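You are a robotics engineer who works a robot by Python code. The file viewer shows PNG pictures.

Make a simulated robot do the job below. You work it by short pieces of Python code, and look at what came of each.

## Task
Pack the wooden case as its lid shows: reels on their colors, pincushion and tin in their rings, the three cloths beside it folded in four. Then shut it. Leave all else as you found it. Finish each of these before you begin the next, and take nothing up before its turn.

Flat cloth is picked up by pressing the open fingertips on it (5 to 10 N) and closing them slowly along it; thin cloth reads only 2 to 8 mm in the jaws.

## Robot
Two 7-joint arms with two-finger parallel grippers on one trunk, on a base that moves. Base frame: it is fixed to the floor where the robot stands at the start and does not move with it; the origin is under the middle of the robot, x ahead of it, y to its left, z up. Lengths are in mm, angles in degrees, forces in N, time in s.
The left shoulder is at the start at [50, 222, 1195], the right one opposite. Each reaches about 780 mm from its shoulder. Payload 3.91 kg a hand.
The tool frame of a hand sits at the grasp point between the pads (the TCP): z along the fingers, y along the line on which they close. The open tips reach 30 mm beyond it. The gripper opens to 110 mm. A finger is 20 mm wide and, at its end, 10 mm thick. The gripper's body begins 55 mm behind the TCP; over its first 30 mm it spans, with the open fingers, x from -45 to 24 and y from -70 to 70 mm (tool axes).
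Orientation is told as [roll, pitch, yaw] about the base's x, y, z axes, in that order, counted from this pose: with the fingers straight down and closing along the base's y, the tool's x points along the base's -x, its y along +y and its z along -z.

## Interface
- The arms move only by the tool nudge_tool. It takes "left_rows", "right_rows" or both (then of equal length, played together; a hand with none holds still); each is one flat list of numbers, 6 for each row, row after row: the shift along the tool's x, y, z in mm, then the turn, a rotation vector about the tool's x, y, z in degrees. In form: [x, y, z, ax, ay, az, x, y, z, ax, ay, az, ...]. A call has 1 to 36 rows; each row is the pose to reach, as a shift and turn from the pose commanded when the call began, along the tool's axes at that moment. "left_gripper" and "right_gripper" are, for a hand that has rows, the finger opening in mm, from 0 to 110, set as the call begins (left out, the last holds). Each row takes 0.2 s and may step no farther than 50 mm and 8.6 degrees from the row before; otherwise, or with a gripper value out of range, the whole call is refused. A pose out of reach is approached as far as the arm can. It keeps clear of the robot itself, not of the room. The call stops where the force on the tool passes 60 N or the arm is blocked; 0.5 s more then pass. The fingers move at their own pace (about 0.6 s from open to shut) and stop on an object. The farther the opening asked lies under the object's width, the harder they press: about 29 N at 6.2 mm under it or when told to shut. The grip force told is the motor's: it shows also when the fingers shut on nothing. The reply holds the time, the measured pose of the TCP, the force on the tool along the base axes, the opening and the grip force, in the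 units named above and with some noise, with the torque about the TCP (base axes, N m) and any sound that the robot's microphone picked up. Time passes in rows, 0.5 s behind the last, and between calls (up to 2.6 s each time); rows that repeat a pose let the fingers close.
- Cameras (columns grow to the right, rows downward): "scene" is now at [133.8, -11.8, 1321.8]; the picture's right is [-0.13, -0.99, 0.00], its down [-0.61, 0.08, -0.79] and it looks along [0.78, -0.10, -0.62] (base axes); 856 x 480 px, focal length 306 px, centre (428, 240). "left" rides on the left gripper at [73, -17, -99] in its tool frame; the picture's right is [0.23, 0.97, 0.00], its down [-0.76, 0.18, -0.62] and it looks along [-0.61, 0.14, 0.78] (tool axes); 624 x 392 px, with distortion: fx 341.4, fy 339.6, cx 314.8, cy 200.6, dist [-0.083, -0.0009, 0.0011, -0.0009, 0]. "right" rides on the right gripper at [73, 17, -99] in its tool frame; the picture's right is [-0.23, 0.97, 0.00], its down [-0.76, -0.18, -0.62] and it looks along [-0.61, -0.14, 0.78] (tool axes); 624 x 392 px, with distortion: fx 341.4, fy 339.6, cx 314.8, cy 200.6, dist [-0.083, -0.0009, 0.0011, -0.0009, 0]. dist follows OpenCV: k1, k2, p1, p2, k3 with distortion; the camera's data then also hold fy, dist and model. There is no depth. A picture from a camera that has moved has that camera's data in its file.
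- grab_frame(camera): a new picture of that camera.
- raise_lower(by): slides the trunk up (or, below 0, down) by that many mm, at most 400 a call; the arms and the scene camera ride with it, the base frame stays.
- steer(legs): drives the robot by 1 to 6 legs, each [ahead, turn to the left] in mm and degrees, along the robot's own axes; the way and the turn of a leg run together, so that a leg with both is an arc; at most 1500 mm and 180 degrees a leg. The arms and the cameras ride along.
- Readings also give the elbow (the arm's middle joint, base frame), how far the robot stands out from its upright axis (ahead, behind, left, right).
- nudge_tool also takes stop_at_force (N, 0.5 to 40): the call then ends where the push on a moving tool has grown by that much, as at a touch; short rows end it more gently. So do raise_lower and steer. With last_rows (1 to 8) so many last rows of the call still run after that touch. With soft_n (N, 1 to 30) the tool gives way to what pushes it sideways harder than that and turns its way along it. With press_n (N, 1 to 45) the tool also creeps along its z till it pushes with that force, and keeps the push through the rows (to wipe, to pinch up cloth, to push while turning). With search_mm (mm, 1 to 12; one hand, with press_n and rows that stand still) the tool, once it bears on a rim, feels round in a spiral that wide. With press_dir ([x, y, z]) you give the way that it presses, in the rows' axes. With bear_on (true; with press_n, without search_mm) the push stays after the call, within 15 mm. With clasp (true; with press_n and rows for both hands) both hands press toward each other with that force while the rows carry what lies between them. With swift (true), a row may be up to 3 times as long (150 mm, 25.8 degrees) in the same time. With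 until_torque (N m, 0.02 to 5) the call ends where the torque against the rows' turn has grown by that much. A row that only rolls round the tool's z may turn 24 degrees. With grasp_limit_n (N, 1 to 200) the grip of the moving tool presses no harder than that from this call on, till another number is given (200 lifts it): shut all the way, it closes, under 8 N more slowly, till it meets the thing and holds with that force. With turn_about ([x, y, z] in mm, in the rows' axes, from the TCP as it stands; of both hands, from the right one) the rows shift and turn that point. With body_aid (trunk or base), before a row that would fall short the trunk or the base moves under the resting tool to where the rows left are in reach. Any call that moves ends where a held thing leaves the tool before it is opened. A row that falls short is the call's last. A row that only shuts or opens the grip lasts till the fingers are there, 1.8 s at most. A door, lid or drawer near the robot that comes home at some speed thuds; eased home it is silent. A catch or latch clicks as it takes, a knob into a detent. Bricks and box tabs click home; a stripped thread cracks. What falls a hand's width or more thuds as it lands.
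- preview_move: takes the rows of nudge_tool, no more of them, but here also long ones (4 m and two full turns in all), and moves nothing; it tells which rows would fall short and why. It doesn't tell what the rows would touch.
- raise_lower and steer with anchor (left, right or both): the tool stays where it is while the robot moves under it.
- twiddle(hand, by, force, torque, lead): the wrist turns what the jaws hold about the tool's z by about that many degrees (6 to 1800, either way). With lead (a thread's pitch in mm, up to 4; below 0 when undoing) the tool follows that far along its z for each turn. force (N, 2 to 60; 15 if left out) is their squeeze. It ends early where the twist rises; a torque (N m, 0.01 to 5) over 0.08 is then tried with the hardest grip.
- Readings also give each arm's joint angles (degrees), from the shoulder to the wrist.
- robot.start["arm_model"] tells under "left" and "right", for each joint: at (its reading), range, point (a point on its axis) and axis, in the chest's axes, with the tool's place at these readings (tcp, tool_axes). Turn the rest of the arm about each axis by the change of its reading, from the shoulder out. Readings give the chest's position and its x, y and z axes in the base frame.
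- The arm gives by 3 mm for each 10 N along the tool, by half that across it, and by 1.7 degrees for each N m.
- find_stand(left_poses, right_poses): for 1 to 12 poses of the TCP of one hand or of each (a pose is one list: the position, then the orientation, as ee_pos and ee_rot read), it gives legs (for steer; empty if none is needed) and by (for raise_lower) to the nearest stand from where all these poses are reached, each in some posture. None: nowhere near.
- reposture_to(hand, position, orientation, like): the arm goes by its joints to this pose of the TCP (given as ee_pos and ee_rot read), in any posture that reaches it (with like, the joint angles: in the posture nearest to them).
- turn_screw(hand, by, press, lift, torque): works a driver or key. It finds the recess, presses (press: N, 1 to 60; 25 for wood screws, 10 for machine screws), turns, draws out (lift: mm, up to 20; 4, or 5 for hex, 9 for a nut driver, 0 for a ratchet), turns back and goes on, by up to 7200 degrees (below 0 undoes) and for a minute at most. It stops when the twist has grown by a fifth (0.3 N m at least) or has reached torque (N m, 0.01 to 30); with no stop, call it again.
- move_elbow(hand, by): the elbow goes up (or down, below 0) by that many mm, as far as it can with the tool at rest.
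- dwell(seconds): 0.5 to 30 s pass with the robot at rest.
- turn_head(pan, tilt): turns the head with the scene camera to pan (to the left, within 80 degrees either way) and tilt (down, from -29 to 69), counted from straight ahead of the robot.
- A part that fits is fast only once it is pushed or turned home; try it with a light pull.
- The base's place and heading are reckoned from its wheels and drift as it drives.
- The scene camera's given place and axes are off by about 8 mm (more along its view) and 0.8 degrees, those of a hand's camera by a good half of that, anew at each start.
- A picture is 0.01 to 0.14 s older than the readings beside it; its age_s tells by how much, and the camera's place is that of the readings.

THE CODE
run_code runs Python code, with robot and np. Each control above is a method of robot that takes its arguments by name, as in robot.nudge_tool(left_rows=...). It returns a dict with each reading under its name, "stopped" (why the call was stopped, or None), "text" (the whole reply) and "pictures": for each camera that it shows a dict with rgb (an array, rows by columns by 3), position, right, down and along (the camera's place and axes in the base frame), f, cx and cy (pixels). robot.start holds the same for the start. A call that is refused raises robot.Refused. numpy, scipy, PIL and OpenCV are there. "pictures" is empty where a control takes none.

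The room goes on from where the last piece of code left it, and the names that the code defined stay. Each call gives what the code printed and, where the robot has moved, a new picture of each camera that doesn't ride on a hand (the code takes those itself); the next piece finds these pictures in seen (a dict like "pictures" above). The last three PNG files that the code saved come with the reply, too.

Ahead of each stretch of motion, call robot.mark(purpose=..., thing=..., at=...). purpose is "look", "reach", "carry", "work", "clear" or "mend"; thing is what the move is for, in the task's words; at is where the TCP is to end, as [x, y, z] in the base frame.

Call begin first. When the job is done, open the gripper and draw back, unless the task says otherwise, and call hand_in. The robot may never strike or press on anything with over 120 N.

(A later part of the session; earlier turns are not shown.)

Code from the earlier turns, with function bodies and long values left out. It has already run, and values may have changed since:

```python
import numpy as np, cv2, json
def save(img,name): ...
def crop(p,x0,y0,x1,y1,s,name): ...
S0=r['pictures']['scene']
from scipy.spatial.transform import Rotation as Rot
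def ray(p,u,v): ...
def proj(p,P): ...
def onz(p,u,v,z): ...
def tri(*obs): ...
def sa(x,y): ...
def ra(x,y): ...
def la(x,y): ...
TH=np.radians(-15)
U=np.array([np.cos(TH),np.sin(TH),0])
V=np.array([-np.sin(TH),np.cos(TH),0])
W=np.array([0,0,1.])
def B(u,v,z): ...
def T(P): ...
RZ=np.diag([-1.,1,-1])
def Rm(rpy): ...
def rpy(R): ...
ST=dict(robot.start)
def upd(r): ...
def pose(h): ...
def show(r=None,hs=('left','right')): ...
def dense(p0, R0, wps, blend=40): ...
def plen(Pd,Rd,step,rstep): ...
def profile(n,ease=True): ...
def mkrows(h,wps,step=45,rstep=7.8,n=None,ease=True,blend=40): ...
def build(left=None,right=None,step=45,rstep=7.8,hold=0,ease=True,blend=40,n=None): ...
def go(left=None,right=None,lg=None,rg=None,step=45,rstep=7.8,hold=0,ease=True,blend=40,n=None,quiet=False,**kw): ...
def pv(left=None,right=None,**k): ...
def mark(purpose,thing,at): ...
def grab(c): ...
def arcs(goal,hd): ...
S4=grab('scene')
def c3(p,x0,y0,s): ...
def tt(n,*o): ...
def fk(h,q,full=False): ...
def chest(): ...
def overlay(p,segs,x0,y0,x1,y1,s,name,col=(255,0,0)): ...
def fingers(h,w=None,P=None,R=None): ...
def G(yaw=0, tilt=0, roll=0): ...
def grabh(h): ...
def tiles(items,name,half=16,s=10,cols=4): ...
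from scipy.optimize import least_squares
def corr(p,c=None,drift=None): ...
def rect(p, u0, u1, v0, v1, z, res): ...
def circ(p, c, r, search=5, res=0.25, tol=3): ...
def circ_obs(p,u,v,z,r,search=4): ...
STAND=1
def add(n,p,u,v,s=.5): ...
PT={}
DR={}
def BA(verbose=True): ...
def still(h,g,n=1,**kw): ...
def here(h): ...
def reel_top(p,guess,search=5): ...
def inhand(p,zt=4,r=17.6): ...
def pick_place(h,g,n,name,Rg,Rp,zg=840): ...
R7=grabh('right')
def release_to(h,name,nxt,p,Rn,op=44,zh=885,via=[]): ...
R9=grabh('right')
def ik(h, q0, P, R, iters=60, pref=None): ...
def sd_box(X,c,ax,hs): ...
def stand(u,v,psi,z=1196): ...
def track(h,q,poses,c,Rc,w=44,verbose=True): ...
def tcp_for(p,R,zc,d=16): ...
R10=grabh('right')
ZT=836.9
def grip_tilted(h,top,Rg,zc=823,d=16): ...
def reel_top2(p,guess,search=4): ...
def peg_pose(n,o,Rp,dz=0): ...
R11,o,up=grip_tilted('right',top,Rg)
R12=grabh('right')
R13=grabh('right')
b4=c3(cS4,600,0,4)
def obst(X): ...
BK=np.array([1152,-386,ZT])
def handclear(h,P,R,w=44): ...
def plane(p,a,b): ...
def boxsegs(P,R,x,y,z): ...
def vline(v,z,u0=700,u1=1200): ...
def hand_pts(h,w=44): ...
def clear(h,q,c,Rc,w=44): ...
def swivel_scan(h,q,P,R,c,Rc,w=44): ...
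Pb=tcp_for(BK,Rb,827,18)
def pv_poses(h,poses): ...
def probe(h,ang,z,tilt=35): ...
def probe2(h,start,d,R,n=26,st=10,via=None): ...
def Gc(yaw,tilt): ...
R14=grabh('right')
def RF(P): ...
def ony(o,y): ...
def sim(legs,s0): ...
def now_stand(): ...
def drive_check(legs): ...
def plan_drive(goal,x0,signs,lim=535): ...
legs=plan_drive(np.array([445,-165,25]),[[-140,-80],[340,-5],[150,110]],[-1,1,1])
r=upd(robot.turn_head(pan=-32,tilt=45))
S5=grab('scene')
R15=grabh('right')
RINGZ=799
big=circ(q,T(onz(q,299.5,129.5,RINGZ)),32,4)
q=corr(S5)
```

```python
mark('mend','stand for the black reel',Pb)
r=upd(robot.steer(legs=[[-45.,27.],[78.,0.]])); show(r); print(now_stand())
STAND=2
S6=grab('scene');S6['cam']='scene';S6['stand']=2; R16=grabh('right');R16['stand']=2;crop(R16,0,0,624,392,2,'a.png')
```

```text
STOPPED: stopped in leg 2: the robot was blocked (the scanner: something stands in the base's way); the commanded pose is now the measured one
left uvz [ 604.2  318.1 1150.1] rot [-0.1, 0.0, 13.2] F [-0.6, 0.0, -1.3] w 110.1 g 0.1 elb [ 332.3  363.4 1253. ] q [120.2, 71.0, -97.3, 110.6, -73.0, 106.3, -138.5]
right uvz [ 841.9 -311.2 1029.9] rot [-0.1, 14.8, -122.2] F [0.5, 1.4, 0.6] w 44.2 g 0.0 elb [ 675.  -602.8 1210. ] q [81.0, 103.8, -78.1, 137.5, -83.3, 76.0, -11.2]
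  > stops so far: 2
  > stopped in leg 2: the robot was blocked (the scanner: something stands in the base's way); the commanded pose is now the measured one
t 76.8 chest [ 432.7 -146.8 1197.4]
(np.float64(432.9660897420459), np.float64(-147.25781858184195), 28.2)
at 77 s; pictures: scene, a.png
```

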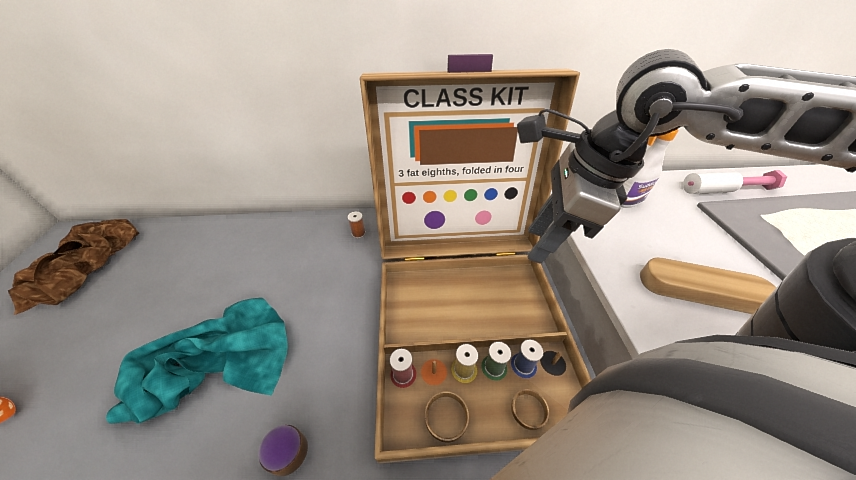

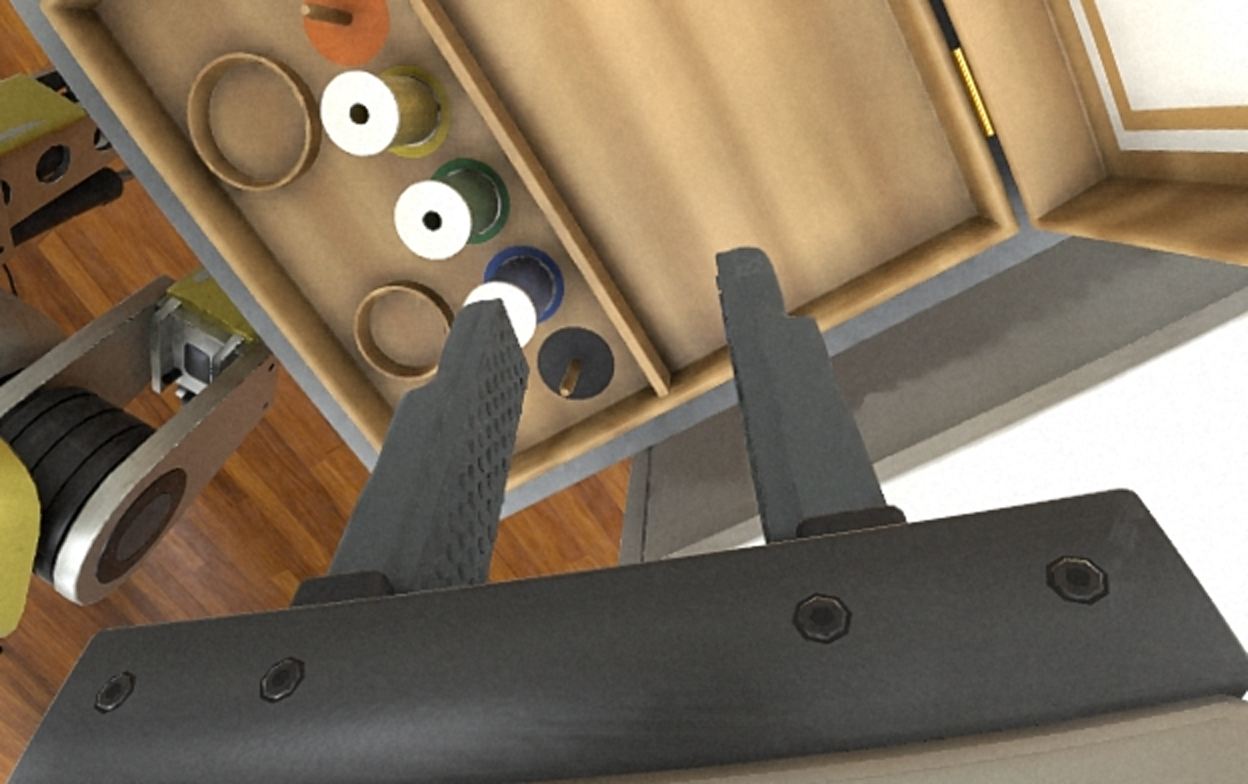

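```python
PU={k:T(v) for k,v in PT.items()}
O=np.zeros(3)
def B(u,v,z): return O+u*U+v*V+z*W
def D(u,v,z): return u*U+v*V+z*W
def T(P): P=np.array(P,float)-O; return np.stack([P@U,P@V,P[...,2]],-1)
def G(yaw=0,tilt=0,roll=0):
    return Rot.from_euler('z',yaw+np.degrees(TH),degrees=True).as_matrix()@Rot.from_euler('y',-tilt,degrees=True).as_matrix()@Rot.from_euler('x',roll,degrees=True).as_matrix()@RZ
def now_stand():
    x,y,h=ST['robot x, y, heading']; t=T([x,y,0]); return t[0],t[1],h-np.degrees(TH)
def stand(u,v,psi,z=1196): return B(u,v,z),Rot.from_euler('z',psi+np.degrees(TH),degrees=True).as_matrix()
def setframe(pairs):
    # pairs: (known uv, measured uv in the present frame)
    global O,U,V,TH
    A=np.array([p[0][:2] for p in pairs]); M=np.array([p[1][:2] for p in pairs])
    a=A-A.mean(0); m=M-M.mean(0); th=np.arctan2((a[:,0]*m[:,1]-a[:,1]*m[:,0]).sum(),(a*m).sum())
    Rr=np.array([[np.cos(th),-np.sin(th)],[np.sin(th),np.cos(th)]]); t=M.mean(0)-Rr@A.mean(0)
    print('rot',np.degrees(th),'shift at centre',M.mean(0)-A.mean(0),'res',np.linalg.norm(A@Rr.T+t-M,axis=1))
    O=B(t[0],t[1],0); TH+=th; U=np.array([np.cos(TH),np.sin(TH),0]);V=np.array([-np.sin(TH),np.cos(TH),0])
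PU['big']=np.array([678.1,-180.0,799]); PU['small']=np.array([680.3,-311.2,799])
q=corr(R16); pairs=[]
for n,r_,sh in[('dblk',22,0),('dorg',22,0),('dgrn',22,0),('dblu',22,0),('big',32.4,0),('small',26.3,0)]:
    cc,rr,ql=circ(q,PU[n]+[11,10,0],r_,4); print(n,cc-PU[n],round(rr,1),ql)
    if ql>.5: pairs.append((PU[n],cc))
for n in('yel','grn'):
    k=np.r_[PU['p'+n][:2],845.2]; cc,rr,ql=circ(q,k+[11,10,0],17.3,4); print(n,cc-k,round(rr,1),ql); pairs.append((k,cc))
h=T(onz(*c3(q,0,0,2)(973,92),820.3)); print('hinge',h-PU['hR']); pairs.append((PU['hR'],h))
setframe(pairs); print(now_stand())
```

```text
dblk [ 9.6 10.3  0. ] 21.8 0.9666666666666667
dorg [ 8.5 10.2  0. ] 22.1 0.4888888888888889
dgrn [ 9.1 10.   0. ] 21.9 0.6777777777777778
dblu [ 9.3 10.1  0. ] 21.9 0.7
big [8.9 8.  0. ] 33.5 0.7555555555555555
small [11. 10.  0.] 26.2 0.6777777777777778
yel [ 9.7 10.   0. ] 17.2 1.0
grn [10.   9.1  0. ] 17.2 1.0
hinge [10.2  9.9 -0. ]
rot 0.1752831952897626 shift at centre [9.7 9.7] res [0.8 0.7 0.7 1.5 1.3 0.4 0.6 0.5]
(np.float64(423.6418020527659), np.float64(-155.9052031669138), np.float64(28.024716804710234))
at 77 s; pictures: none, as the robot has not moved
```

```python
print('lid R corner',T(onz(*c3(corr(R16),0,0,2)(1020,232),818)), 'dresser edge',T(onz(*c3(corr(R16),0,0,2)(1248,292),858)),T(onz(*c3(corr(R16),0,0,2)(900,475),858)))
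crop(S6,600,110,720,230,8,'a.png')
cS5=corr(S5); a5=c3(cS5,0,0,1)
tt('bottle nozzle',(cS5,458,93.5),b4(478,140)); 
c,Rc=chest()
for dz in(-70,-110):
  for hd,t in[(62,33),(58,36),(66,36)]:
    Rb=G(hd-180,-t); Pb=tcp_for(BK,Rb,827,18); print(dz,hd,t,T(Pb))
    q=track('right',ST['right_joint angles'],[('a',B(960,-480,980),Rb),('g',Pb,Rb)],c+[0,0,dz],Rc)
```

```text
lid R corner [ 978.9 -409.1  818. ] dresser edge [1049.1 -465.4  858. ] [ 880.1 -477.4  858. ]
bottle nozzle [1043.1 -579.3 1086.8] [2.3, 2.3]
-70 62 33 [1147.4 -394.7  842.1]
a err 0.000 [ 87. 111. -86.  97. -63.  70. -52.] elb [ 627. -621. 1134.] {'lid': (53, 158)}
g err 0.001 [ 75.  63. -96.  40. -46.  58. -72.] elb [ 822. -484. 1085.] {'lid': (21, 24), 'wall': (18, 78), 'table': (32, 255), 'dresser': (9, 105), 'bottle': (67, 70)}
-70 58 36 [1146.4 -395.   841.6]
a err 0.000 [ 88. 113. -88.  99. -62.  65. -50.] elb [ 616. -623. 1132.] {'lid': (55, 166)}
g err 0.000 [  76.   66. -100.   45.  -42.   52.  -70.] elb [ 814. -497. 1090.] {'lid': (16, 31), 'wall': (23, 89), 'table': (32, 262), 'dresser': (8, 99), 'bottle': (63, 65)}
-70 66 36 [1147.7 -395.7  841.6]
a err 0.000 [ 88. 111. -88.  95. -59.  70. -60.] elb [ 628. -621. 1131.] {'lid': (50, 164)}
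g err 0.001 [ 75.  60. -98.  34. -38.  62. -82.] elb [ 827. -475. 1081.] {'lid': (25, 28), 'wall': (16, 74), 'table': (32, 252), 'dresser': (7, 99), 'bottle': (55, 61)}
-110 62 33 [1147.4 -394.7  842.1]
a err 0.000 [ 88. 110. -79.  96. -64.  77. -49.] elb [ 631. -621. 1094.] {'lid': (53, 158)}
g err 0.000 [ 78.  66. -90.  45. -55.  62. -66.] elb [ 816. -497. 1057.] {'lid': (21, 28), 'wall': (18, 78), 'table': (32, 227), 'dresser': (9, 105), 'bottle': (67, 67)}
-110 58 36 [1146.4 -395.   841.6]
a err 0.000 [ 89. 112. -81.  98. -63.  72. -46.] elb [ 619. -623. 1092.] {'lid': (55, 166)}
g err 0.002 [ 78.  69. -94.  50. -51.  56. -63.] elb [ 806. -510. 1061.] {'lid': (16, 34), 'wall': (23, 90), 'table': (32, 232), 'dresser': (8, 99), 'bottle': (63, 63)}
-110 66 36 [1147.7 -395.7  841.6]
a err 0.000 [ 89. 110. -81.  94. -60.  77. -55.] elb [ 631. -621. 1092.] {'lid': (50, 164)}
g err 0.000 [ 78.  64. -92.  40. -47.  64. -75.] elb [ 820. -491. 1055.] {'lid': (25, 34), 'wall': (16, 74), 'table': (32, 226), 'dresser': (7, 99), 'bottle': (55, 59)}
at 77 s; pictures: a.png
```

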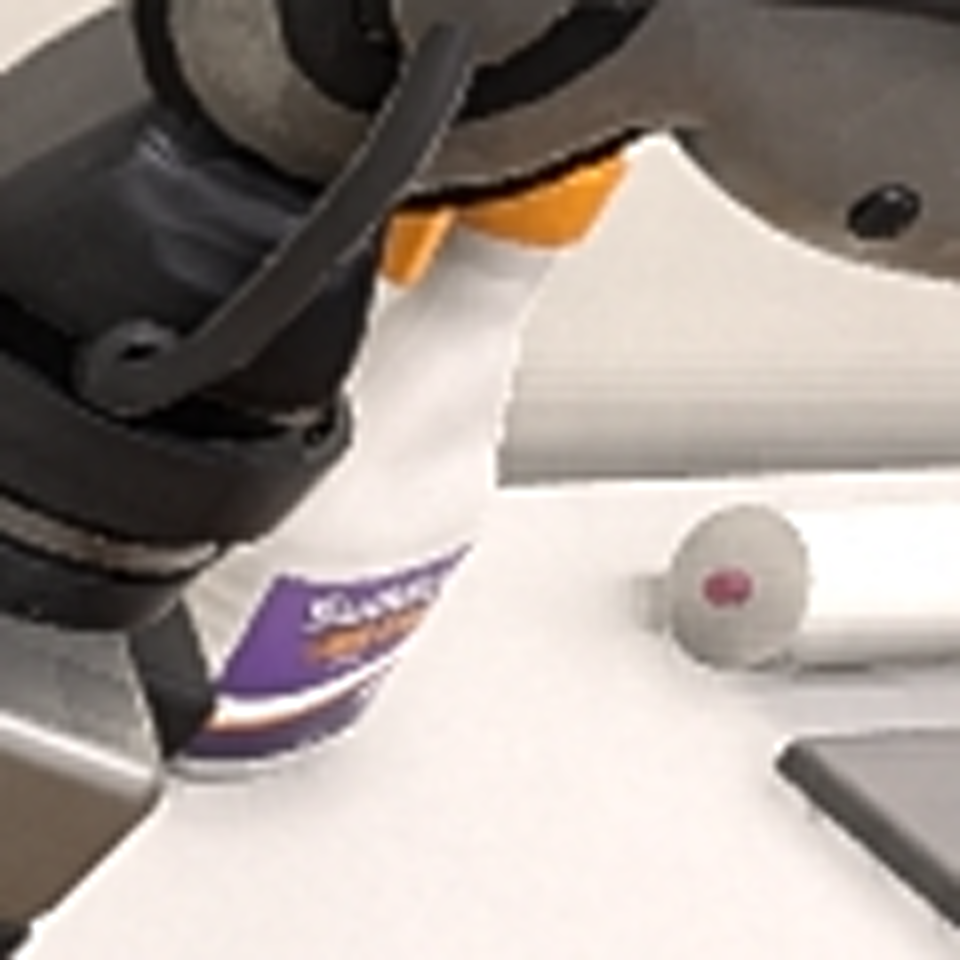

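```python
FR={1:(np.zeros(3),np.radians(-15)),2:(O.copy(),TH)}
def tp(p):
    s=p['stand']; q=corr(p,drift=DR[0]) if s==0 else corr(p); o,th=FR[max(s,1)]
    M=Rot.from_euler('z',-th).as_matrix()
    q.update(position=M@(q['position']-o),right=M@q['right'],down=M@q['down'],along=M@q['along']); return q
S5['stand']=2; R15['stand']=2
crop(S5,430,60,520,190,8,'a.png')
print(tri((tp(S5),458,93.5),c3(tp(S4),600,0,4)(478,140),c3(tp(S0),600,80,4)(436,152)))
print('base',onz(tp(S5),465,171,858),onz(*c3(tp(S4),600,0,4)(275,495),858))
def path_check(h,wps,c,Rc,w=44,blend=40,extra=None,q=None,every=1,p0=None):
    q=np.array(ST[h+'_joint angles']) if q is None else q
    P0,R0=fk(h,q); P0=Rc@P0+c; R0=Rc@R0
    Pd,Rd=dense(P0,R0,wps,blend); s=plen(Pd,Rd,25,6); worst={}
    for i in np.searchsorted(s,np.linspace(0,s[-1],int(s[-1])+2)).clip(0,len(s)-1):
        R=Rd[int(i)].as_matrix(); q,e=ik(h,q,Rc.T@(Pd[i]-c),Rc.T@R,20); cl,el=clear(h,q,c,Rc,w)
        if e>.02: print('  ik',T(Pd[i]).round(),e.round(3),q.round())
        if extra is not None:
            X=T(Pd[i]+extra[0]@R.T)
            for k,d in obst(X).items(): cl[k]=cl[k]+(int((d-extra[1]).min()),)
        for k,v in cl.items():
            for j,x in enumerate(v):
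                if x<worst.get((k,j),(60,))[0]: worst[(k,j)]=(x,T(Pd[i]).round().tolist())
    for k,v in sorted(worst.items()): print('  ',k,v)
    print('  end q',q.round(),'elbow',el.round()); return q
Rb=G(62-180,-34); Pb=tcp_for(BK,Rb,827,18)
wps=[(B(920,-470,985),G(72-180,-30)),(B(1128,-465,975),G(72-180,-30),30),(B(1139,-428,902),Rb)]
q=path_check('right',wps+[(Pb,Rb)],c+[0,0,-90],Rc,w=50)
```

```text
(array([1078.9, -604.5, 1073.9]), [0.6, 0.5, 1.0])
base [1096.4 -657.8  858. ] [1102.4 -663.2  858. ]
   ('bottle', 0) (11, [1132.0, -453.0, 951.0])
   ('bottle', 1) (17, [1132.0, -453.0, 951.0])
   ('dresser', 0) (8, [1147.0, -395.0, 842.0])
   ('lid', 0) (14, [1023.0, -468.0, 980.0])
   ('lid', 1) (29, [1147.0, -395.0, 842.0])
   ('table', 0) (32, [1147.0, -395.0, 842.0])
   ('wall', 0) (18, [1147.0, -395.0, 842.0])
  end q [ 69.  65. -79.  43. -58.  62. -68.] elbow [ 815. -494. 1059.]
at 77 s; pictures: a.png
```

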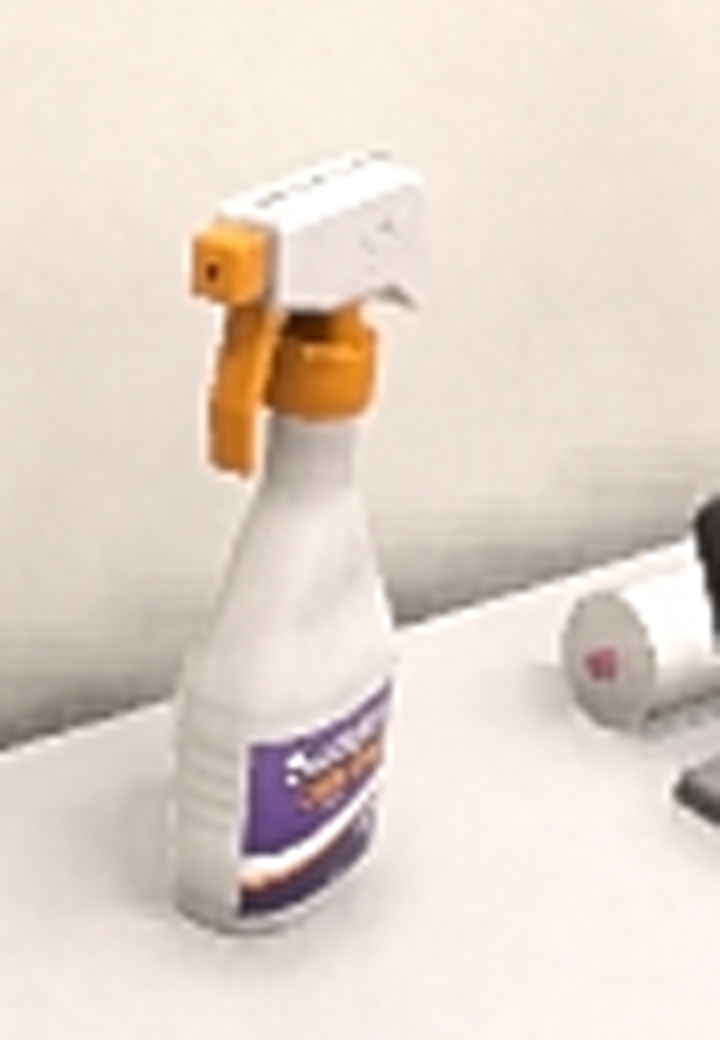

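```python
Rw=G(72-180,-30)
wps=[(B(930,-472,990),Rw),(B(1092,-470,990),Rw,25),(B(1134,-442,965),G(66-180,-32))]
q=path_check('right',wps+[(B(1142,-416,895),Rb),(Pb,Rb)],c+[0,0,-90],Rc,w=52)
mark('reach','black reel',Pb)
r=upd(robot.raise_lower(by=-90)); show(r,['right'])
pv(right=wps)
r=go(right=wps,rg=52,step=36)
R17=grabh('right');R17['stand']=2;crop(R17,0,0,624,392,2,'a.png')
```

```text
('bottle', 0) (23, [1085.0, -468.0, 988.0])
   ('bottle', 1) (27, [1106.0, -461.0, 982.0])
   ('dresser', 0) (8, [1147.0, -395.0, 842.0])
   ('lid', 0) (14, [1140.0, -421.0, 908.0])
   ('lid', 1) (29, [1147.0, -395.0, 842.0])
   ('table', 0) (32, [1147.0, -395.0, 842.0])
   ('wall', 0) (18, [1147.0, -395.0, 842.0])
  end q [ 69.  64. -79.  43. -58.  62. -68.] elbow [ 815. -494. 1059.]
right uvz [ 832.  -321.   940.5] rot [-0.1, 14.8, -122.2] F [0.8, 1.3, -1.4] w 44.2 g 0.0 elb [ 664.3 -612.2 1119. ] q [81.4, 103.8, -78.4, 137.5, -83.3, 76.1, -11.1]
  > stops so far: 2
t 78.4 chest [ 423.3 -155.5 1107.6]
every row is in reach
right uvz [1134.4 -441.6  964.7] rot [0.0, 31.9, -128.5] F [1.9, 0.5, -0.3] w 52.2 g 0.1 elb [ 807.2 -511.3 1102. ] q [84.5, 69.4, -74.4, 41.7, -69.8, 82.8, -67.3]
  > right joints allow a turn about the tool's z of: [240.0, -100.0]
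  > stops so far: 2
t 81.5 chest [ 423.5 -155.3 1108.2]
at 81 s; pictures: scene, a.png
```

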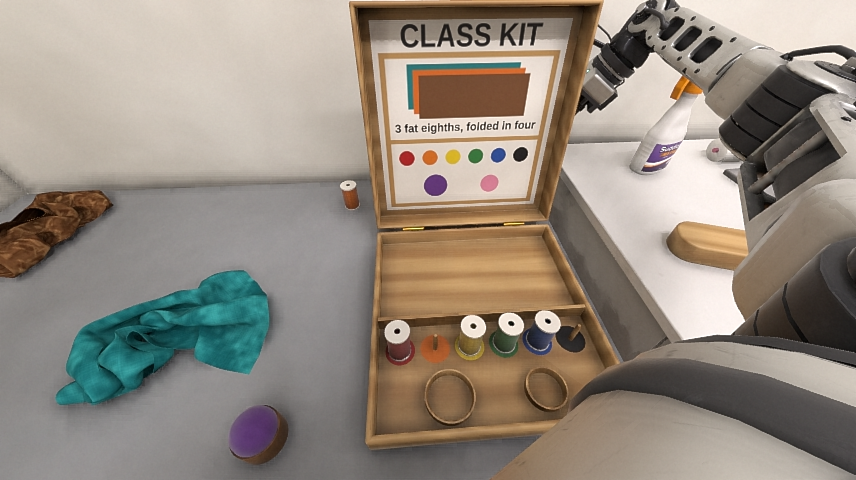

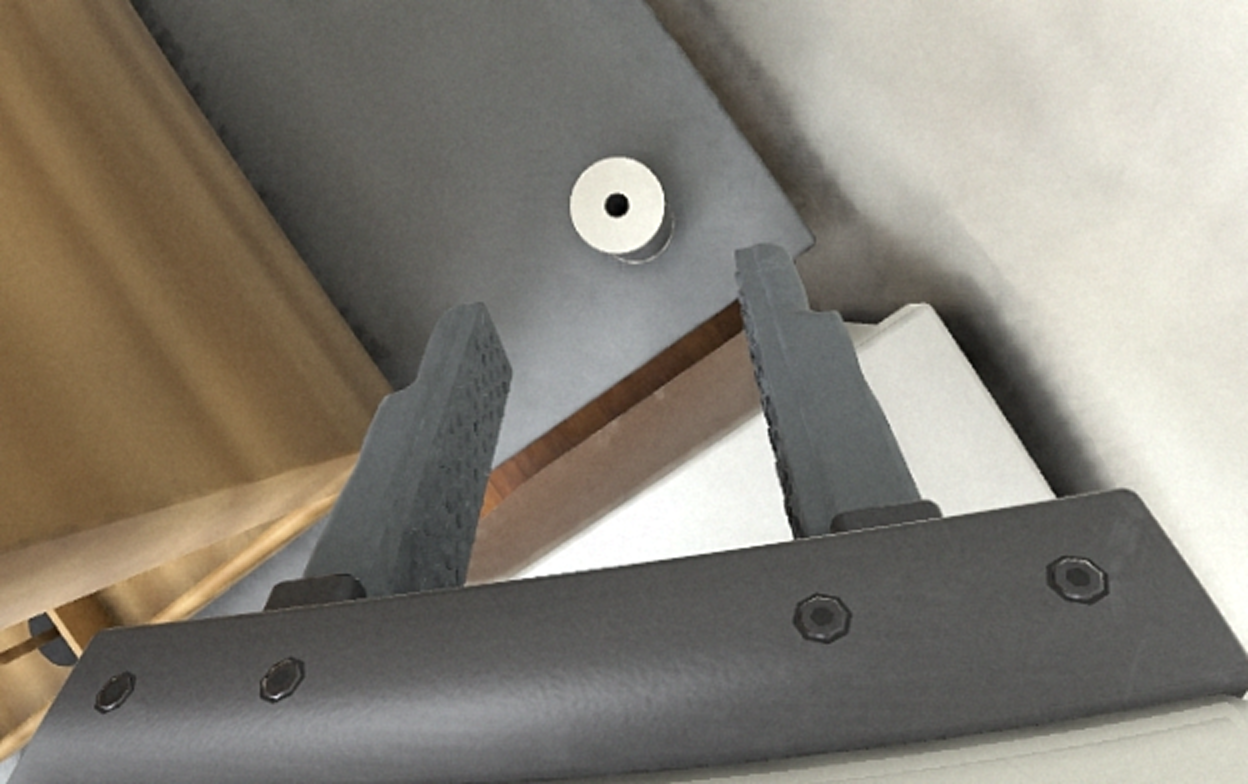

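```python
q=corr(R17); a=c3(q,0,0,2)
BK=reel_top2(R17,T(onz(*a(617,204),ZT)))
print('table corner',T(onz(*a(815,244),779)),T(onz(*a(645,2),779)),'dresser',T(onz(*a(928,305),858)),T(onz(*a(530,570),858)),T(onz(*a(1055,495),858)))
print('lid back bottom',T(onz(*a(200,100),814)),T(onz(*a(385,380),814)))
Pb=tcp_for(BK,Rb,827,18); print(T(Pb))
c,Rc=chest()
q=path_check('right',[(Pb+D(-3,-18,45),Rb),(Pb,Rb)],c,Rc,w=52)
```

```text
reel [1153.6 -387.6  836.9] 14.6 0.28
table corner [1210.9 -437.8  779. ] [1210.3 -308.7  779. ] dresser [1216.4 -474.7  858. ] [1054.2 -477.3  858. ] [1218.4 -550.9  858. ]
lid back bottom [1029.5 -233.3  814. ] [1028.9 -382.7  814. ]
[1148.9 -396.5  841.9]
   ('bottle', 0) (26, [1134.0, -442.0, 965.0])
   ('bottle', 1) (31, [1134.0, -442.0, 965.0])
   ('dresser', 0) (7, [1149.0, -396.0, 842.0])
   ('lid', 0) (16, [1134.0, -442.0, 965.0])
   ('lid', 1) (29, [1149.0, -396.0, 842.0])
   ('table', 0) (32, [1149.0, -396.0, 842.0])
   ('wall', 0) (17, [1149.0, -396.0, 842.0])
  end q [ 67.  64. -75.  41. -60.  63. -68.] elbow [ 816. -492. 1055.]
at 81 s; pictures: none, as the robot has not moved
```

```python
def rect(p,u0,u1,v0,v1,z,res):
    us=np.arange(u1,u0,-res); vs=np.arange(v1,v0,-res)
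    uu,vv=np.meshgrid(us,vs,indexing='ij'); P=O+uu[...,None]*U+vv[...,None]*V+z*W
    q=proj(p,P.reshape(-1,3)).reshape(*uu.shape,2).astype(np.float32)
    Dd=(P-p['position']); dep=Dd@p['along']; bad=(dep<=1)|(np.hypot(Dd@p['right'],Dd@p['down'])>1.9*dep); q[bad]=-10
    return cv2.remap(p['rgb'],q[...,0],q[...,1],cv2.INTER_CUBIC),us,vs
BK=reel_top2(R17,T(onz(*a(617,204),ZT)))
Rb=G(61-180,-33); Pb=tcp_for(BK,Rb,827,18); print(T(Pb))
q=path_check('right',[(Pb+D(-3,-18,45),Rb),(Pb,Rb)],c,Rc,w=52)
```

```text
reel [1151.6 -386.4  836.9] 17.1 1.0
[1146.9 -395.   842.1]
   ('bottle', 0) (26, [1134.0, -442.0, 965.0])
   ('bottle', 1) (31, [1134.0, -442.0, 965.0])
   ('dresser', 0) (9, [1147.0, -395.0, 842.0])
   ('lid', 0) (15, [1137.0, -434.0, 944.0])
   ('lid', 1) (27, [1147.0, -395.0, 842.0])
   ('table', 0) (32, [1147.0, -395.0, 842.0])
   ('wall', 0) (18, [1147.0, -395.0, 842.0])
  end q [ 68.  65. -76.  44. -62.  62. -65.] elbow [ 814. -495. 1057.]
at 81 s; pictures: none, as the robot has not moved
```

```python
r=go(right=[(Pb+D(-3,-16,42),Rb)],step=28)
r=go(right=[(Pb,Rb)],step=10,ease=False,stop_at_force=10)
assert not r['stopped']
still('right',0,grasp_limit_n=25); show(None,['right'])
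R18=grabh('right');R18['stand']=2;crop(R18,0,0,624,392,2,'a.png')
cc=reel_top2(R18,BK); P,R=pose('right'); o=R.T@(B(*cc)-P); print(o)
```

```text
right uvz [1143.8 -412.1  883.6] rot [0.2, 33.2, -134.1] F [1.2, 0.4, 0.0] w 52.2 g 0.0 elb [ 805.1 -510.8 1073. ] q [71.5, 68.6, -74.5, 47.1, -64.5, 66.4, -62.7]
  > right joints allow a turn about the tool's z of: [240.0, -110.0]
  > stops so far: 2
t 82.9 chest [ 423.3 -155.5 1108.2]
right uvz [1146.4 -394.9  843. ] rot [-0.3, 33.0, -133.9] F [0.6, 0.8, -0.7] w 52.2 g 0.1 elb [ 814.3 -494.9 1060. ] q [68.9, 64.7, -78.2, 43.5, -60.2, 62.1, -65.8]
  > right joints allow a turn about the tool's z of: [240.0, -100.0]
  > stops so far: 2
t 85.1 chest [ 423.4 -155.4 1107.9]
right uvz [1146.4 -394.6  842.7] rot [-0.3, 33.0, -133.9] F [0.6, 0.8, -0.7] w 32.3 g 23.5 elb [ 814.3 -494.9 1060. ] q [68.9, 64.7, -78.2, 43.5, -60.2, 62.1, -65.8]
t 86.2 chest [ 423.4 -155.4 1107.9]
reel [1151.4 -387.1  836.9] 17.0 0.88
[4.4 0.8 9.7]
at 86 s; pictures: scene, a.png
```

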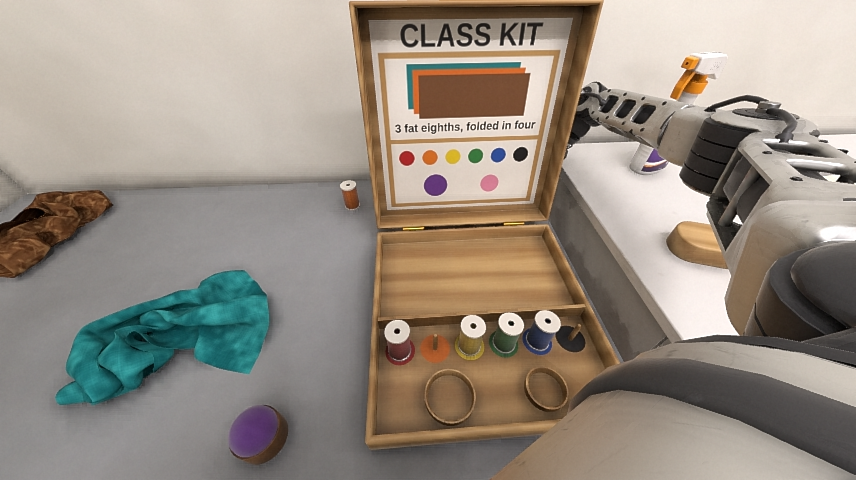

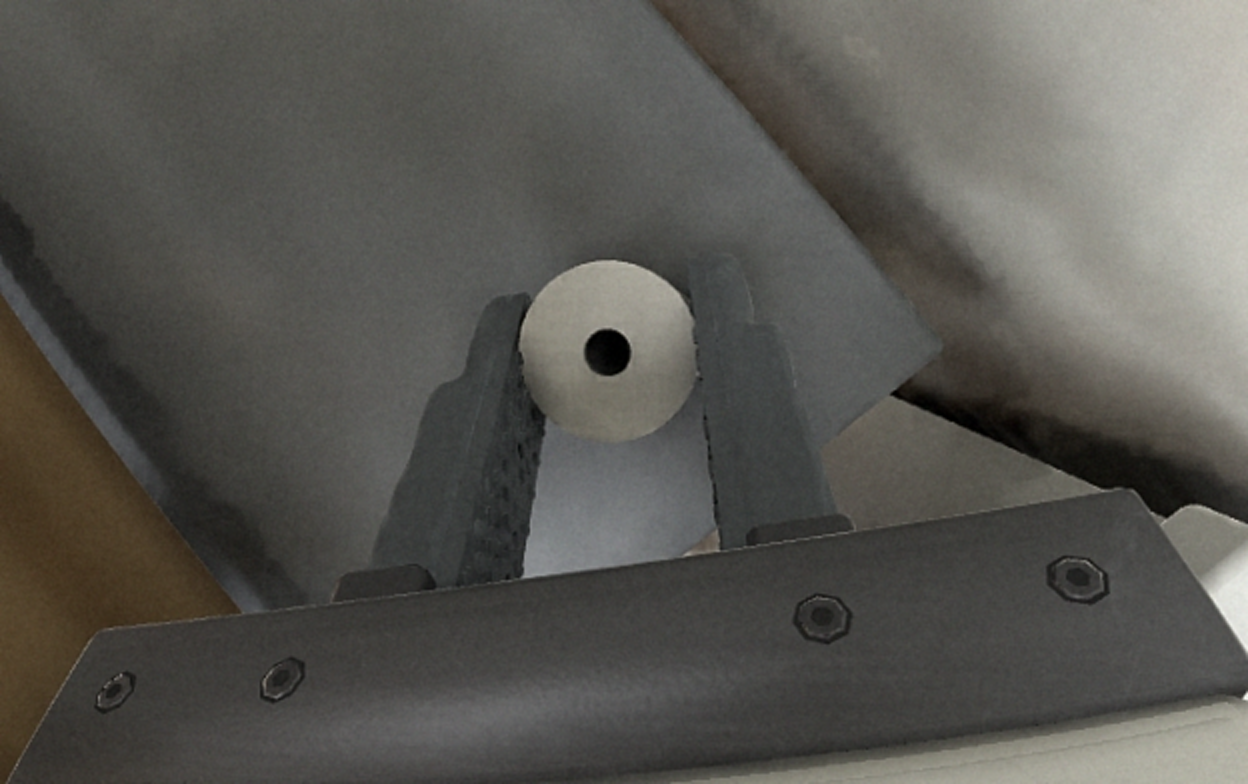

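```python
def peg_pose(n,o,Rp,dz=0): 
    k=PU['p'+n]; return B(k[0],k[1],ZT+8.3+dz)-Rp@o
up=R.T@W; reel=(np.array([o-up*d for d in(10,29,48)]),np.full(3,19.))
Rp=G(112-180,-33); Ps=peg_pose('blk',o,Rp); print(T(Ps))
wps=[(Pb+D(-3,-12,50),Rb,15),(B(1134,-442,965),G(66-180,-33),20),(B(1092,-470,990),G(72-180,-33),25),(B(930,-470,980),G(80-180,-33)),(Ps+[0,0,80],Rp,22),(Ps+[0,0,47],Rp)]
c,Rc=chest(); q=path_check('right',wps,c,Rc,w=33,extra=reel); q=path_check('right',[(Ps,Rp)],c,Rc,w=42,q=q)
pv(right=wps+[(Ps,Rp)])
```

```text
[ 754.4 -384.   851. ]
   ('bottle', 0) (15, [1084.0, -468.0, 988.0])
   ('bottle', 1) (20, [1106.0, -460.0, 981.0])
   ('case', 0) (49, [754.0, -384.0, 898.0])
   ('case', 2) (7, [754.0, -384.0, 898.0])
   ('dresser', 0) (9, [1146.0, -395.0, 842.0])
   ('dresser', 2) (45, [1138.0, -426.0, 933.0])
   ('lid', 0) (14, [1144.0, -407.0, 889.0])
   ('lid', 1) (27, [1146.0, -395.0, 842.0])
   ('lid', 2) (23, [1036.0, -470.0, 987.0])
   ('table', 0) (32, [1146.0, -395.0, 842.0])
   ('table', 2) (-9, [1146.0, -395.0, 842.0])
   ('wall', 0) (18, [1146.0, -395.0, 842.0])
   ('wall', 2) (41, [1146.0, -395.0, 842.0])
  end q [ 82. 125. -98. 132. -62.  71. -86.] elbow [ 554. -626. 1127.]
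   ('case', 0) (2, [754.0, -384.0, 851.0])
   ('dresser', 0) (23, [754.0, -384.0, 851.0])
   ('table', 0) (41, [754.0, -384.0, 851.0])
  end q [  81.  122. -108.  130.  -67.   63.  -90.] elbow [ 572. -626. 1124.]
every row is in reach
at 86 s; pictures: scene
```

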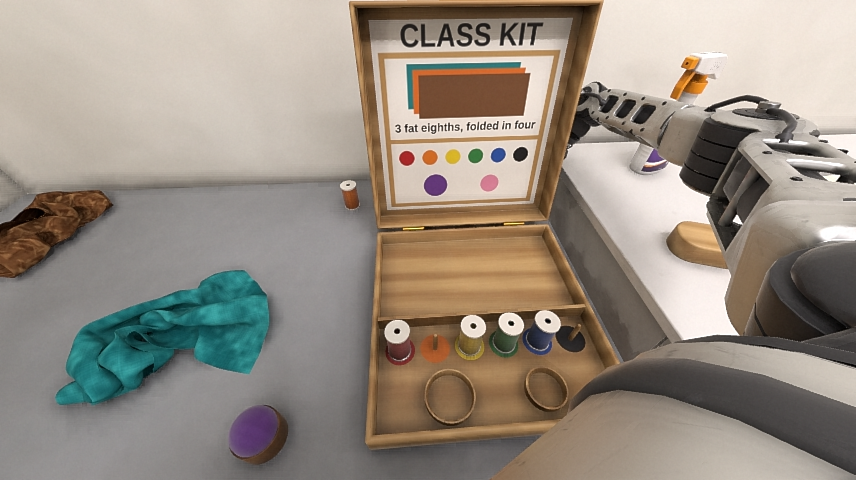

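```python
mark('carry','black reel',Ps)
r=go(right=wps,step=36)
R19=grabh('right');R19['stand']=2;crop(R19,0,0,624,392,2,'a.png')
q=corr(R19); P,R=pose('right')
for n in('grn','blu'):
    k=np.r_[PU['p'+n][:2],845.2]; cc,rr,ql=circ(q,k,17.3,3); print(n,cc-k,round(rr,1),ql)
for n,r_ in[('dblk',22),('small',26.3)]:
    cc,rr,ql=circ(q,PU[n],r_,3); print(n,cc-PU[n],round(rr,1),ql)
k=T(P+R@o); cc,rr,ql=circ(q,k,17.2,3); print('held',cc-k,rr,ql,'vs peg',cc-PU['pblk'])
```

```text
right uvz [ 754.4 -383.5  897.3] rot [0.2, 32.8, -82.7] F [2.2, 1.0, 0.4] w 32.3 g 22.9 elb [ 553.2 -626.1 1123. ] q [83.1, 125.4, -98.1, 132.6, -62.8, 71.8, -85.8]
  > right joints allow a turn about the tool's z of: [340.0, -90.0]
  > stops so far: 2
t 90.3 chest [ 423.3 -155.5 1107.1]
grn [-4.9 -4.8  0. ] 17.3 0.022222222222222223
blu [ 0.2 -0.1  0. ] 17.1 0.9666666666666667
dblk [-2.  -1.7  0. ] 22.4 0.2222222222222222
small [ 1.2 -0.2  0. ] 26.3 0.6111111111111112
held [-0.4 -0.3  0. ] 16.984208052177 0.9333333333333333 vs peg [-0.4  0.3 64.8]
at 90 s; pictures: scene, a.png
```

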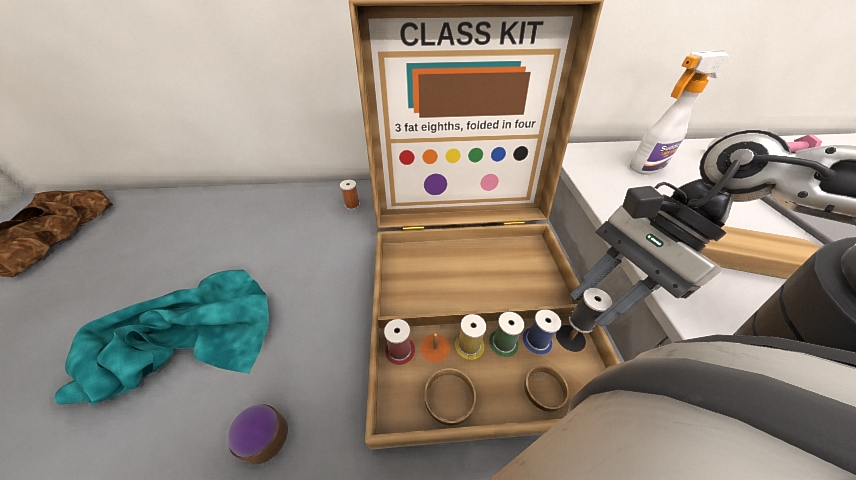

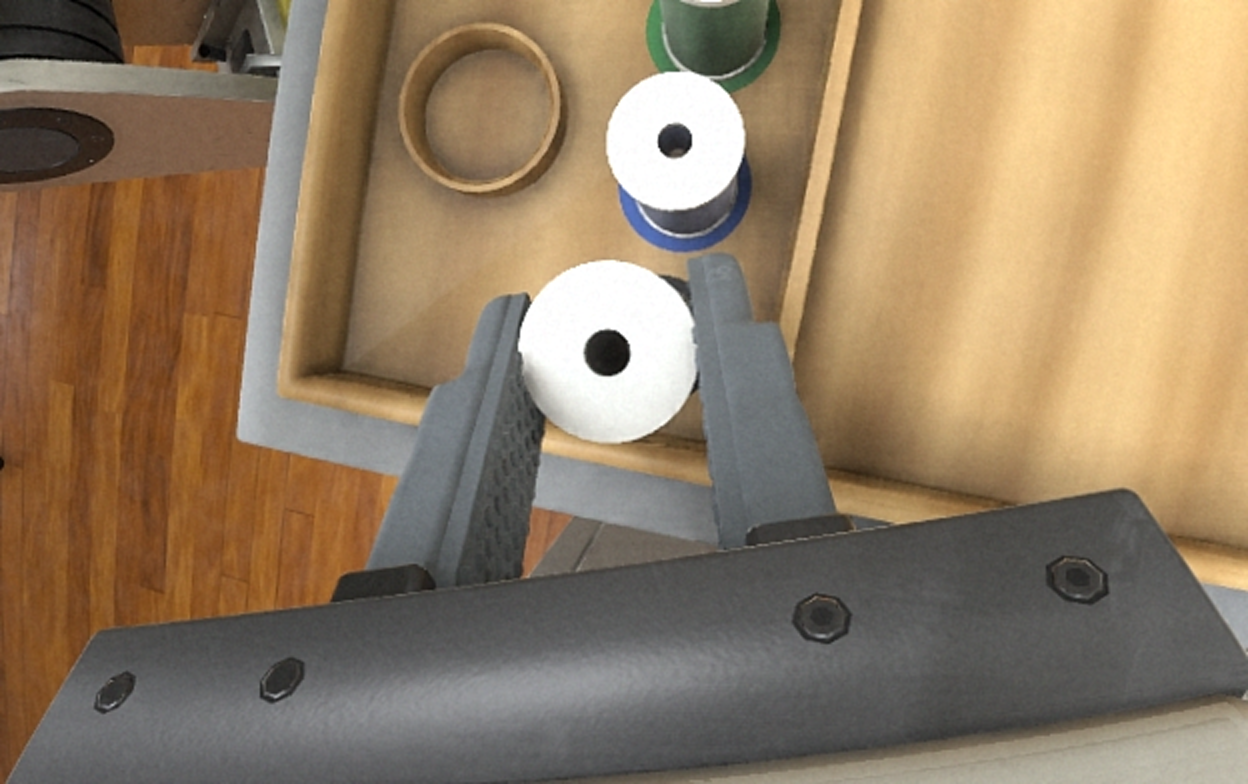

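```python
r=go(right=[(Ps+D(.3,-.2,-6),Rp)],step=8,ease=False,stop_at_force=8)
print('seat error',pose('right')[0][2]-Ps[2])
q=corr(R10);FR
print('tin estimates'); a=c3(tp(R10),320,120,7); print(onz(*a(620,125),779))
r11=c3(tp(dict(R11,stand=1)),0,0,2); print(onz(*r11(850,355),779),onz(*r11(887,372),779))
print(tri(c3(tp(S4),430,130,14)(335,420),c3(tp(R10),320,120,7)(720,520)))
legs=None
def plan_drive(goal,x0,signs,lim=566):
    pts=np.array([(100,180),(100,-180),(-150,170),(-150,-170)],float)
    def f(x):
        tr=sim(x.reshape(-1,2),now_stand()); e=tr[-1]-goal; a=np.radians(tr[:,2])[:,None]
        u=(tr[:,:1]+pts[:,0]*np.cos(a)-pts[:,1]*np.sin(a)).max(1)
        L=np.full(len(u),float(lim)); L[:10]=max(u[0],lim); L[-15:]=max(u[-1],lim)
        return np.r_[e*[10,10,50],x[::2]*.1,x[1::2]*.35,np.maximum(u-L,0)*2]
    lo=[];hi=[]
    for s in signs: lo+=[-600 if s<0 else 0,-130]; hi+=[0 if s<0 else 600,130]
    s=least_squares(f,np.array(x0,float).ravel(),bounds=(lo,hi)); return s.x.reshape(-1,2).round(1)
legs=plan_drive(np.array([402,40,-30]),[[-140,50],[300,-5],[100,-100]],[-1,1,1]); print(legs.tolist()); drive_check(legs)
```

```text
STOPPED: stopped in row 7 (right hand): the force on the tool changed by as much as was asked; the commanded pose now lies on the row's line, as far along as the tool got
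right uvz [ 754.4 -384.1  850.2] rot [-0.2, 33.0, -83.1] F [1.8, -0.3, 1.4] w 32.3 g 22.8 elb [ 572.8 -626.1 1123. ] q [80.7, 121.5, -107.4, 129.5, -66.7, 63.0, -89.7]
  > right joints allow a turn about the tool's z of: [360.0, -80.0]
  > stops so far: 2
  > stopped in row 7 (right hand): the force on the tool changed by as much as was asked; the commanded pose now lies on the row's line, as far along as the tool got
t 93.0 chest [ 423.3 -155.4 1106.9]
seat error -0.7967863535158131
tin estimates
[1120.5  -87.9  779. ]
[1119.6  -86.8  779. ] [1139.2  -98.2  779. ]
(array([1117.1,  -82.8,  835.4]), [0.7, 0.7])
[[-181.9, 44.4], [310.3, 18.0], [64.0, -120.4]]
hips max u 542.1263501815904
leg dist 84.3302396691096
left_ee_pos u 24.0 887.0 v 141.0 530.0 z 1060.1
left_elbow u -142.0 782.0 v 2.0 562.0 z 1163.0
right_ee_pos u 384.0 762.0 v -378.0 202.0 z 850.2
right_elbow u 83.0 843.0 v -625.0 -71.0 z 1123.0
axis u min 310.15307812577873 end [401.9  39.9 -30. ]
at 93 s; pictures: scene
```

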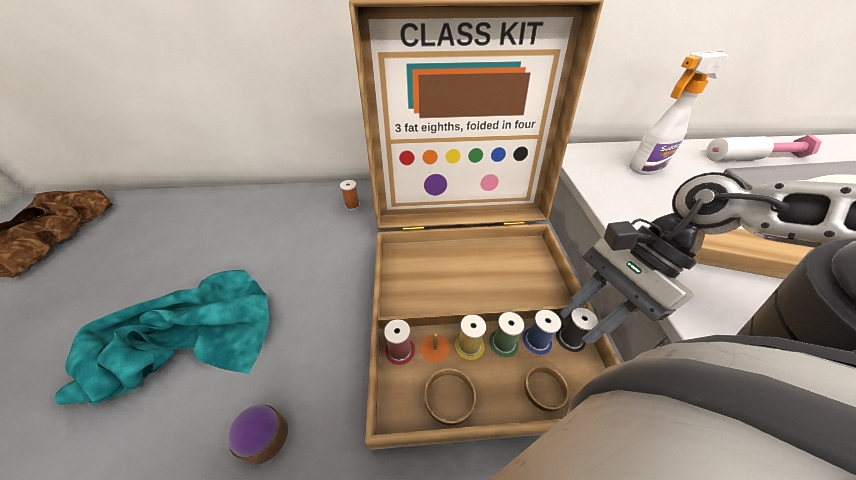

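```python
c2,Rc2=stand(402,40,-30,1107)
TIN=np.array([1121,-110,835.])
Ro=G(-50+180,-28); Po=tcp_for(PU['torg'],Ro,827,18)
q=path_check('left',[(B(1000,100,960),G(110,-20)),(Po-Ro[:,2]*60,Ro),(Po,Ro)],c2,Rc2)
Rp=G(-70+180,-28); q=path_check('left',[(Po+D(-10,20,70),Ro),(B(900,20,930),Ro),(tcp_for(PU['porg'],Rp,835,18),Rp)],c2,Rc2,q=q)
q=path_check('left',[(B(700,0,950),G(130,0)),(B(660,56,810),G(130,0))],c2,Rc2,q=q,w=80)
q=path_check('left',[(B(660,56,930),G(130,0)),(B(678,-180,820),G(130,0))],c2,Rc2,q=q,w=70)
Rt=G(-55+180,-36); Pt=tcp_for(TIN,Rt,825,18)
q=path_check('left',[(B(800,0,960),G(130,-20)),(B(1080,0,940),Rt),(Pt-Rt[:,2]*60,Rt),(Pt,Rt)],c2,Rc2,q=q,w=64)
c,Rc=chest(); P,R=pose('right')
tg=c+Rc@[310,-330,0]; tg[2]=985
wps=[(P+D(3,-10,65),R),(tg,G(-60,0))]; print(T(tg)); pv(right=wps)
mark('clear','black reel',tg); still('right',44)
r=go(right=wps,blend=25)
```

```text
('lid', 0) (33, [1098.0, 2.0, 843.0])
   ('table', 0) (32, [1098.0, 2.0, 843.0])
   ('wall', 0) (54, [1098.0, 2.0, 843.0])
  end q [  90.   45. -110.   66.  -82.   44.   -0.] elbow [ 849.  267. 1099.]
   ('case', 0) (1, [745.0, -159.0, 851.0])
   ('lid', 0) (33, [1098.0, 2.0, 843.0])
   ('table', 0) (32, [1098.0, 2.0, 843.0])
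   ('wall', 0) (54, [1098.0, 2.0, 843.0])
  end q [  94.   24. -112.  118. -124.   56.   67.] elbow [ 851.  159. 1118.]
  ik [684.  22. 895.] 0.053 [ 105.   41. -111.  141.  -91.   75.   80.]
  ik [678.  31. 874.] 0.106 [ 102.   41. -114.  141.  -97.   73.   82.]
  ik [672.  39. 852.] 0.145 [  99.   41. -117.  141. -104.   72.   85.]
  ik [666.  48. 831.] 0.165 [  96.   41. -121.  141. -111.   71.   87.]
  ik [660.  56. 810.] 0.165 [  92.   41. -124.  141. -117.   71.   89.]
   ('case', 0) (1, [745.0, -159.0, 851.0])
   ('table', 0) (-9, [660.0, 56.0, 810.0])
  end q [  92.   41. -124.  141. -117.   71.   89.] elbow [ 852.  246. 1104.]
  ik [681.  49. 826.] 0.111 [  96.   42. -122.  141. -112.   72.   88.]
  ik [676.  50. 850.] 0.203 [  99.   43. -119.  141. -107.   73.   87.]
  ik [671.  52. 874.] 0.278 [ 103.   44. -116.  141. -100.   74.   86.]
  ik [667.  53. 898.] 0.326 [ 107.   46. -112.  141.  -93.   75.   84.]
  ik [662.  43. 918.] 0.274 [ 109.   43. -108.  141.  -86.   76.   83.]
  ik [663.  19. 913.] 0.126 [ 108.   37. -107.  141.  -87.   75.   85.]
   ('case', 0) (-18, [676.0, -159.0, 830.0])
   ('table', 0) (-9, [686.0, 47.0, 802.0])
  end q [  92.    3. -110.   97.  -91.   70.   74.] elbow [ 813.   55. 1108.]
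   ('case', 0) (-14, [690.0, -162.0, 834.0])
   ('lid', 0) (-15, [1099.0, -76.0, 879.0])
   ('lid', 1) (16, [1115.0, -101.0, 840.0])
   ('table', 0) (10, [678.0, -180.0, 820.0])
   ('wall', 0) (42, [1115.0, -101.0, 840.0])
  end q [  84.   29. -104.   48.  -76.   38.  -10.] elbow [ 852.  184. 1072.]
[ 851.6 -302.1  985. ]
every row is in reach
right uvz [ 851.7 -301.8  985.6] rot [-0.1, -0.2, -74.9] F [1.0, 0.0, -0.9] w 44.2 g 0.0 elb [ 754.1 -564.7 1107. ] q [81.9, 83.7, -65.7, 128.7, -80.5, 103.4, -46.2]
  > right joints allow a turn about the tool's z of: [210.0, -120.0]
  > stops so far: 2
t 95.6 chest [ 423.5 -155.3 1105.6]
at 96 s; pictures: scene
```

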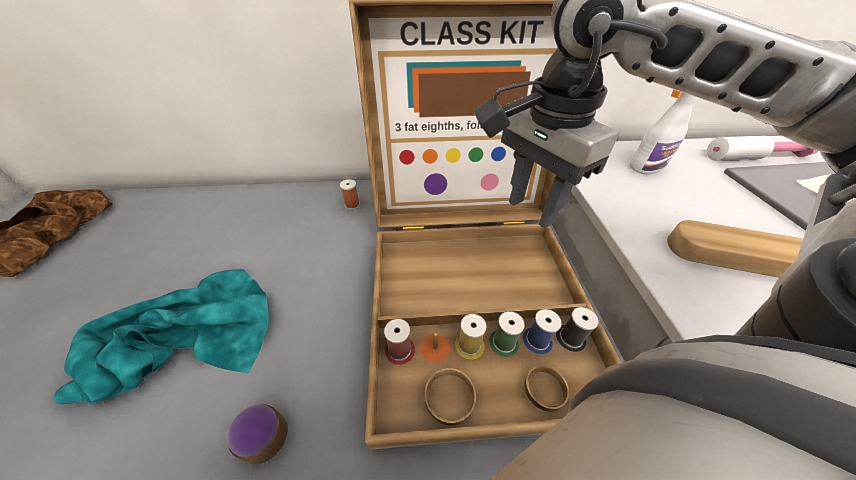

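```python
legs=plan_drive(np.array([400,25,-33]),[[-140,50],[300,-5],[100,-100]],[-1,1,1]); print(legs.tolist()); drive_check(legs)
mark('reach','orange reel',Po)
r=upd(robot.turn_head(pan=15,tilt=48))
r=upd(robot.steer(legs=legs.tolist())); show(r); print(now_stand())
STAND=3
S7=grab('scene');S7['cam']='scene';S7['stand']=3; L3=grabh('left');L3['stand']=3;crop(L3,0,0,624,392,2,'a.png'); R20=grabh('right');R20['stand']=3;crop(R20,0,0,624,392,2,'b.png')
```

```text
[[-182.5, 44.4], [299.2, 17.0], [59.8, -122.4]]
hips max u 542.1088181179583
leg dist 84.56751360510648
left_ee_pos u 31.0 890.0 v 100.0 516.0 z 1060.2
left_elbow u -139.0 798.0 v 2.0 548.0 z 1162.0
right_ee_pos u 481.0 851.0 v -421.0 308.0 z 985.6
right_elbow u 204.0 883.0 v -559.0 97.0 z 1107.0
axis u min 309.77873379176975 end [400.   24.9 -33. ]
left uvz [ 889.6  118.1 1060.2] rot [-0.1, 0.0, -45.6] F [1.1, 0.5, -2.1] w 110.1 g 0.1 elb [ 788.3  373.3 1161. ] q [119.9, 70.9, -96.6, 110.5, -72.9, 106.7, -138.4]
right uvz [ 499.7 -416.9  985.5] rot [0.0, -0.1, -133.7] F [1.7, -0.2, 0.2] w 44.2 g 0.0 elb [ 224.  -469.1 1107. ] q [81.8, 83.8, -65.6, 128.7, -80.5, 103.3, -46.3]
  > stops so far: 2
t 106.4 chest [ 403.1   25.3 1105.6]
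(np.float64(405.3481834120029), np.float64(24.20960332335317), np.float64(-30.975283195289762))
at 106 s; pictures: scene, a.png, b.png
```

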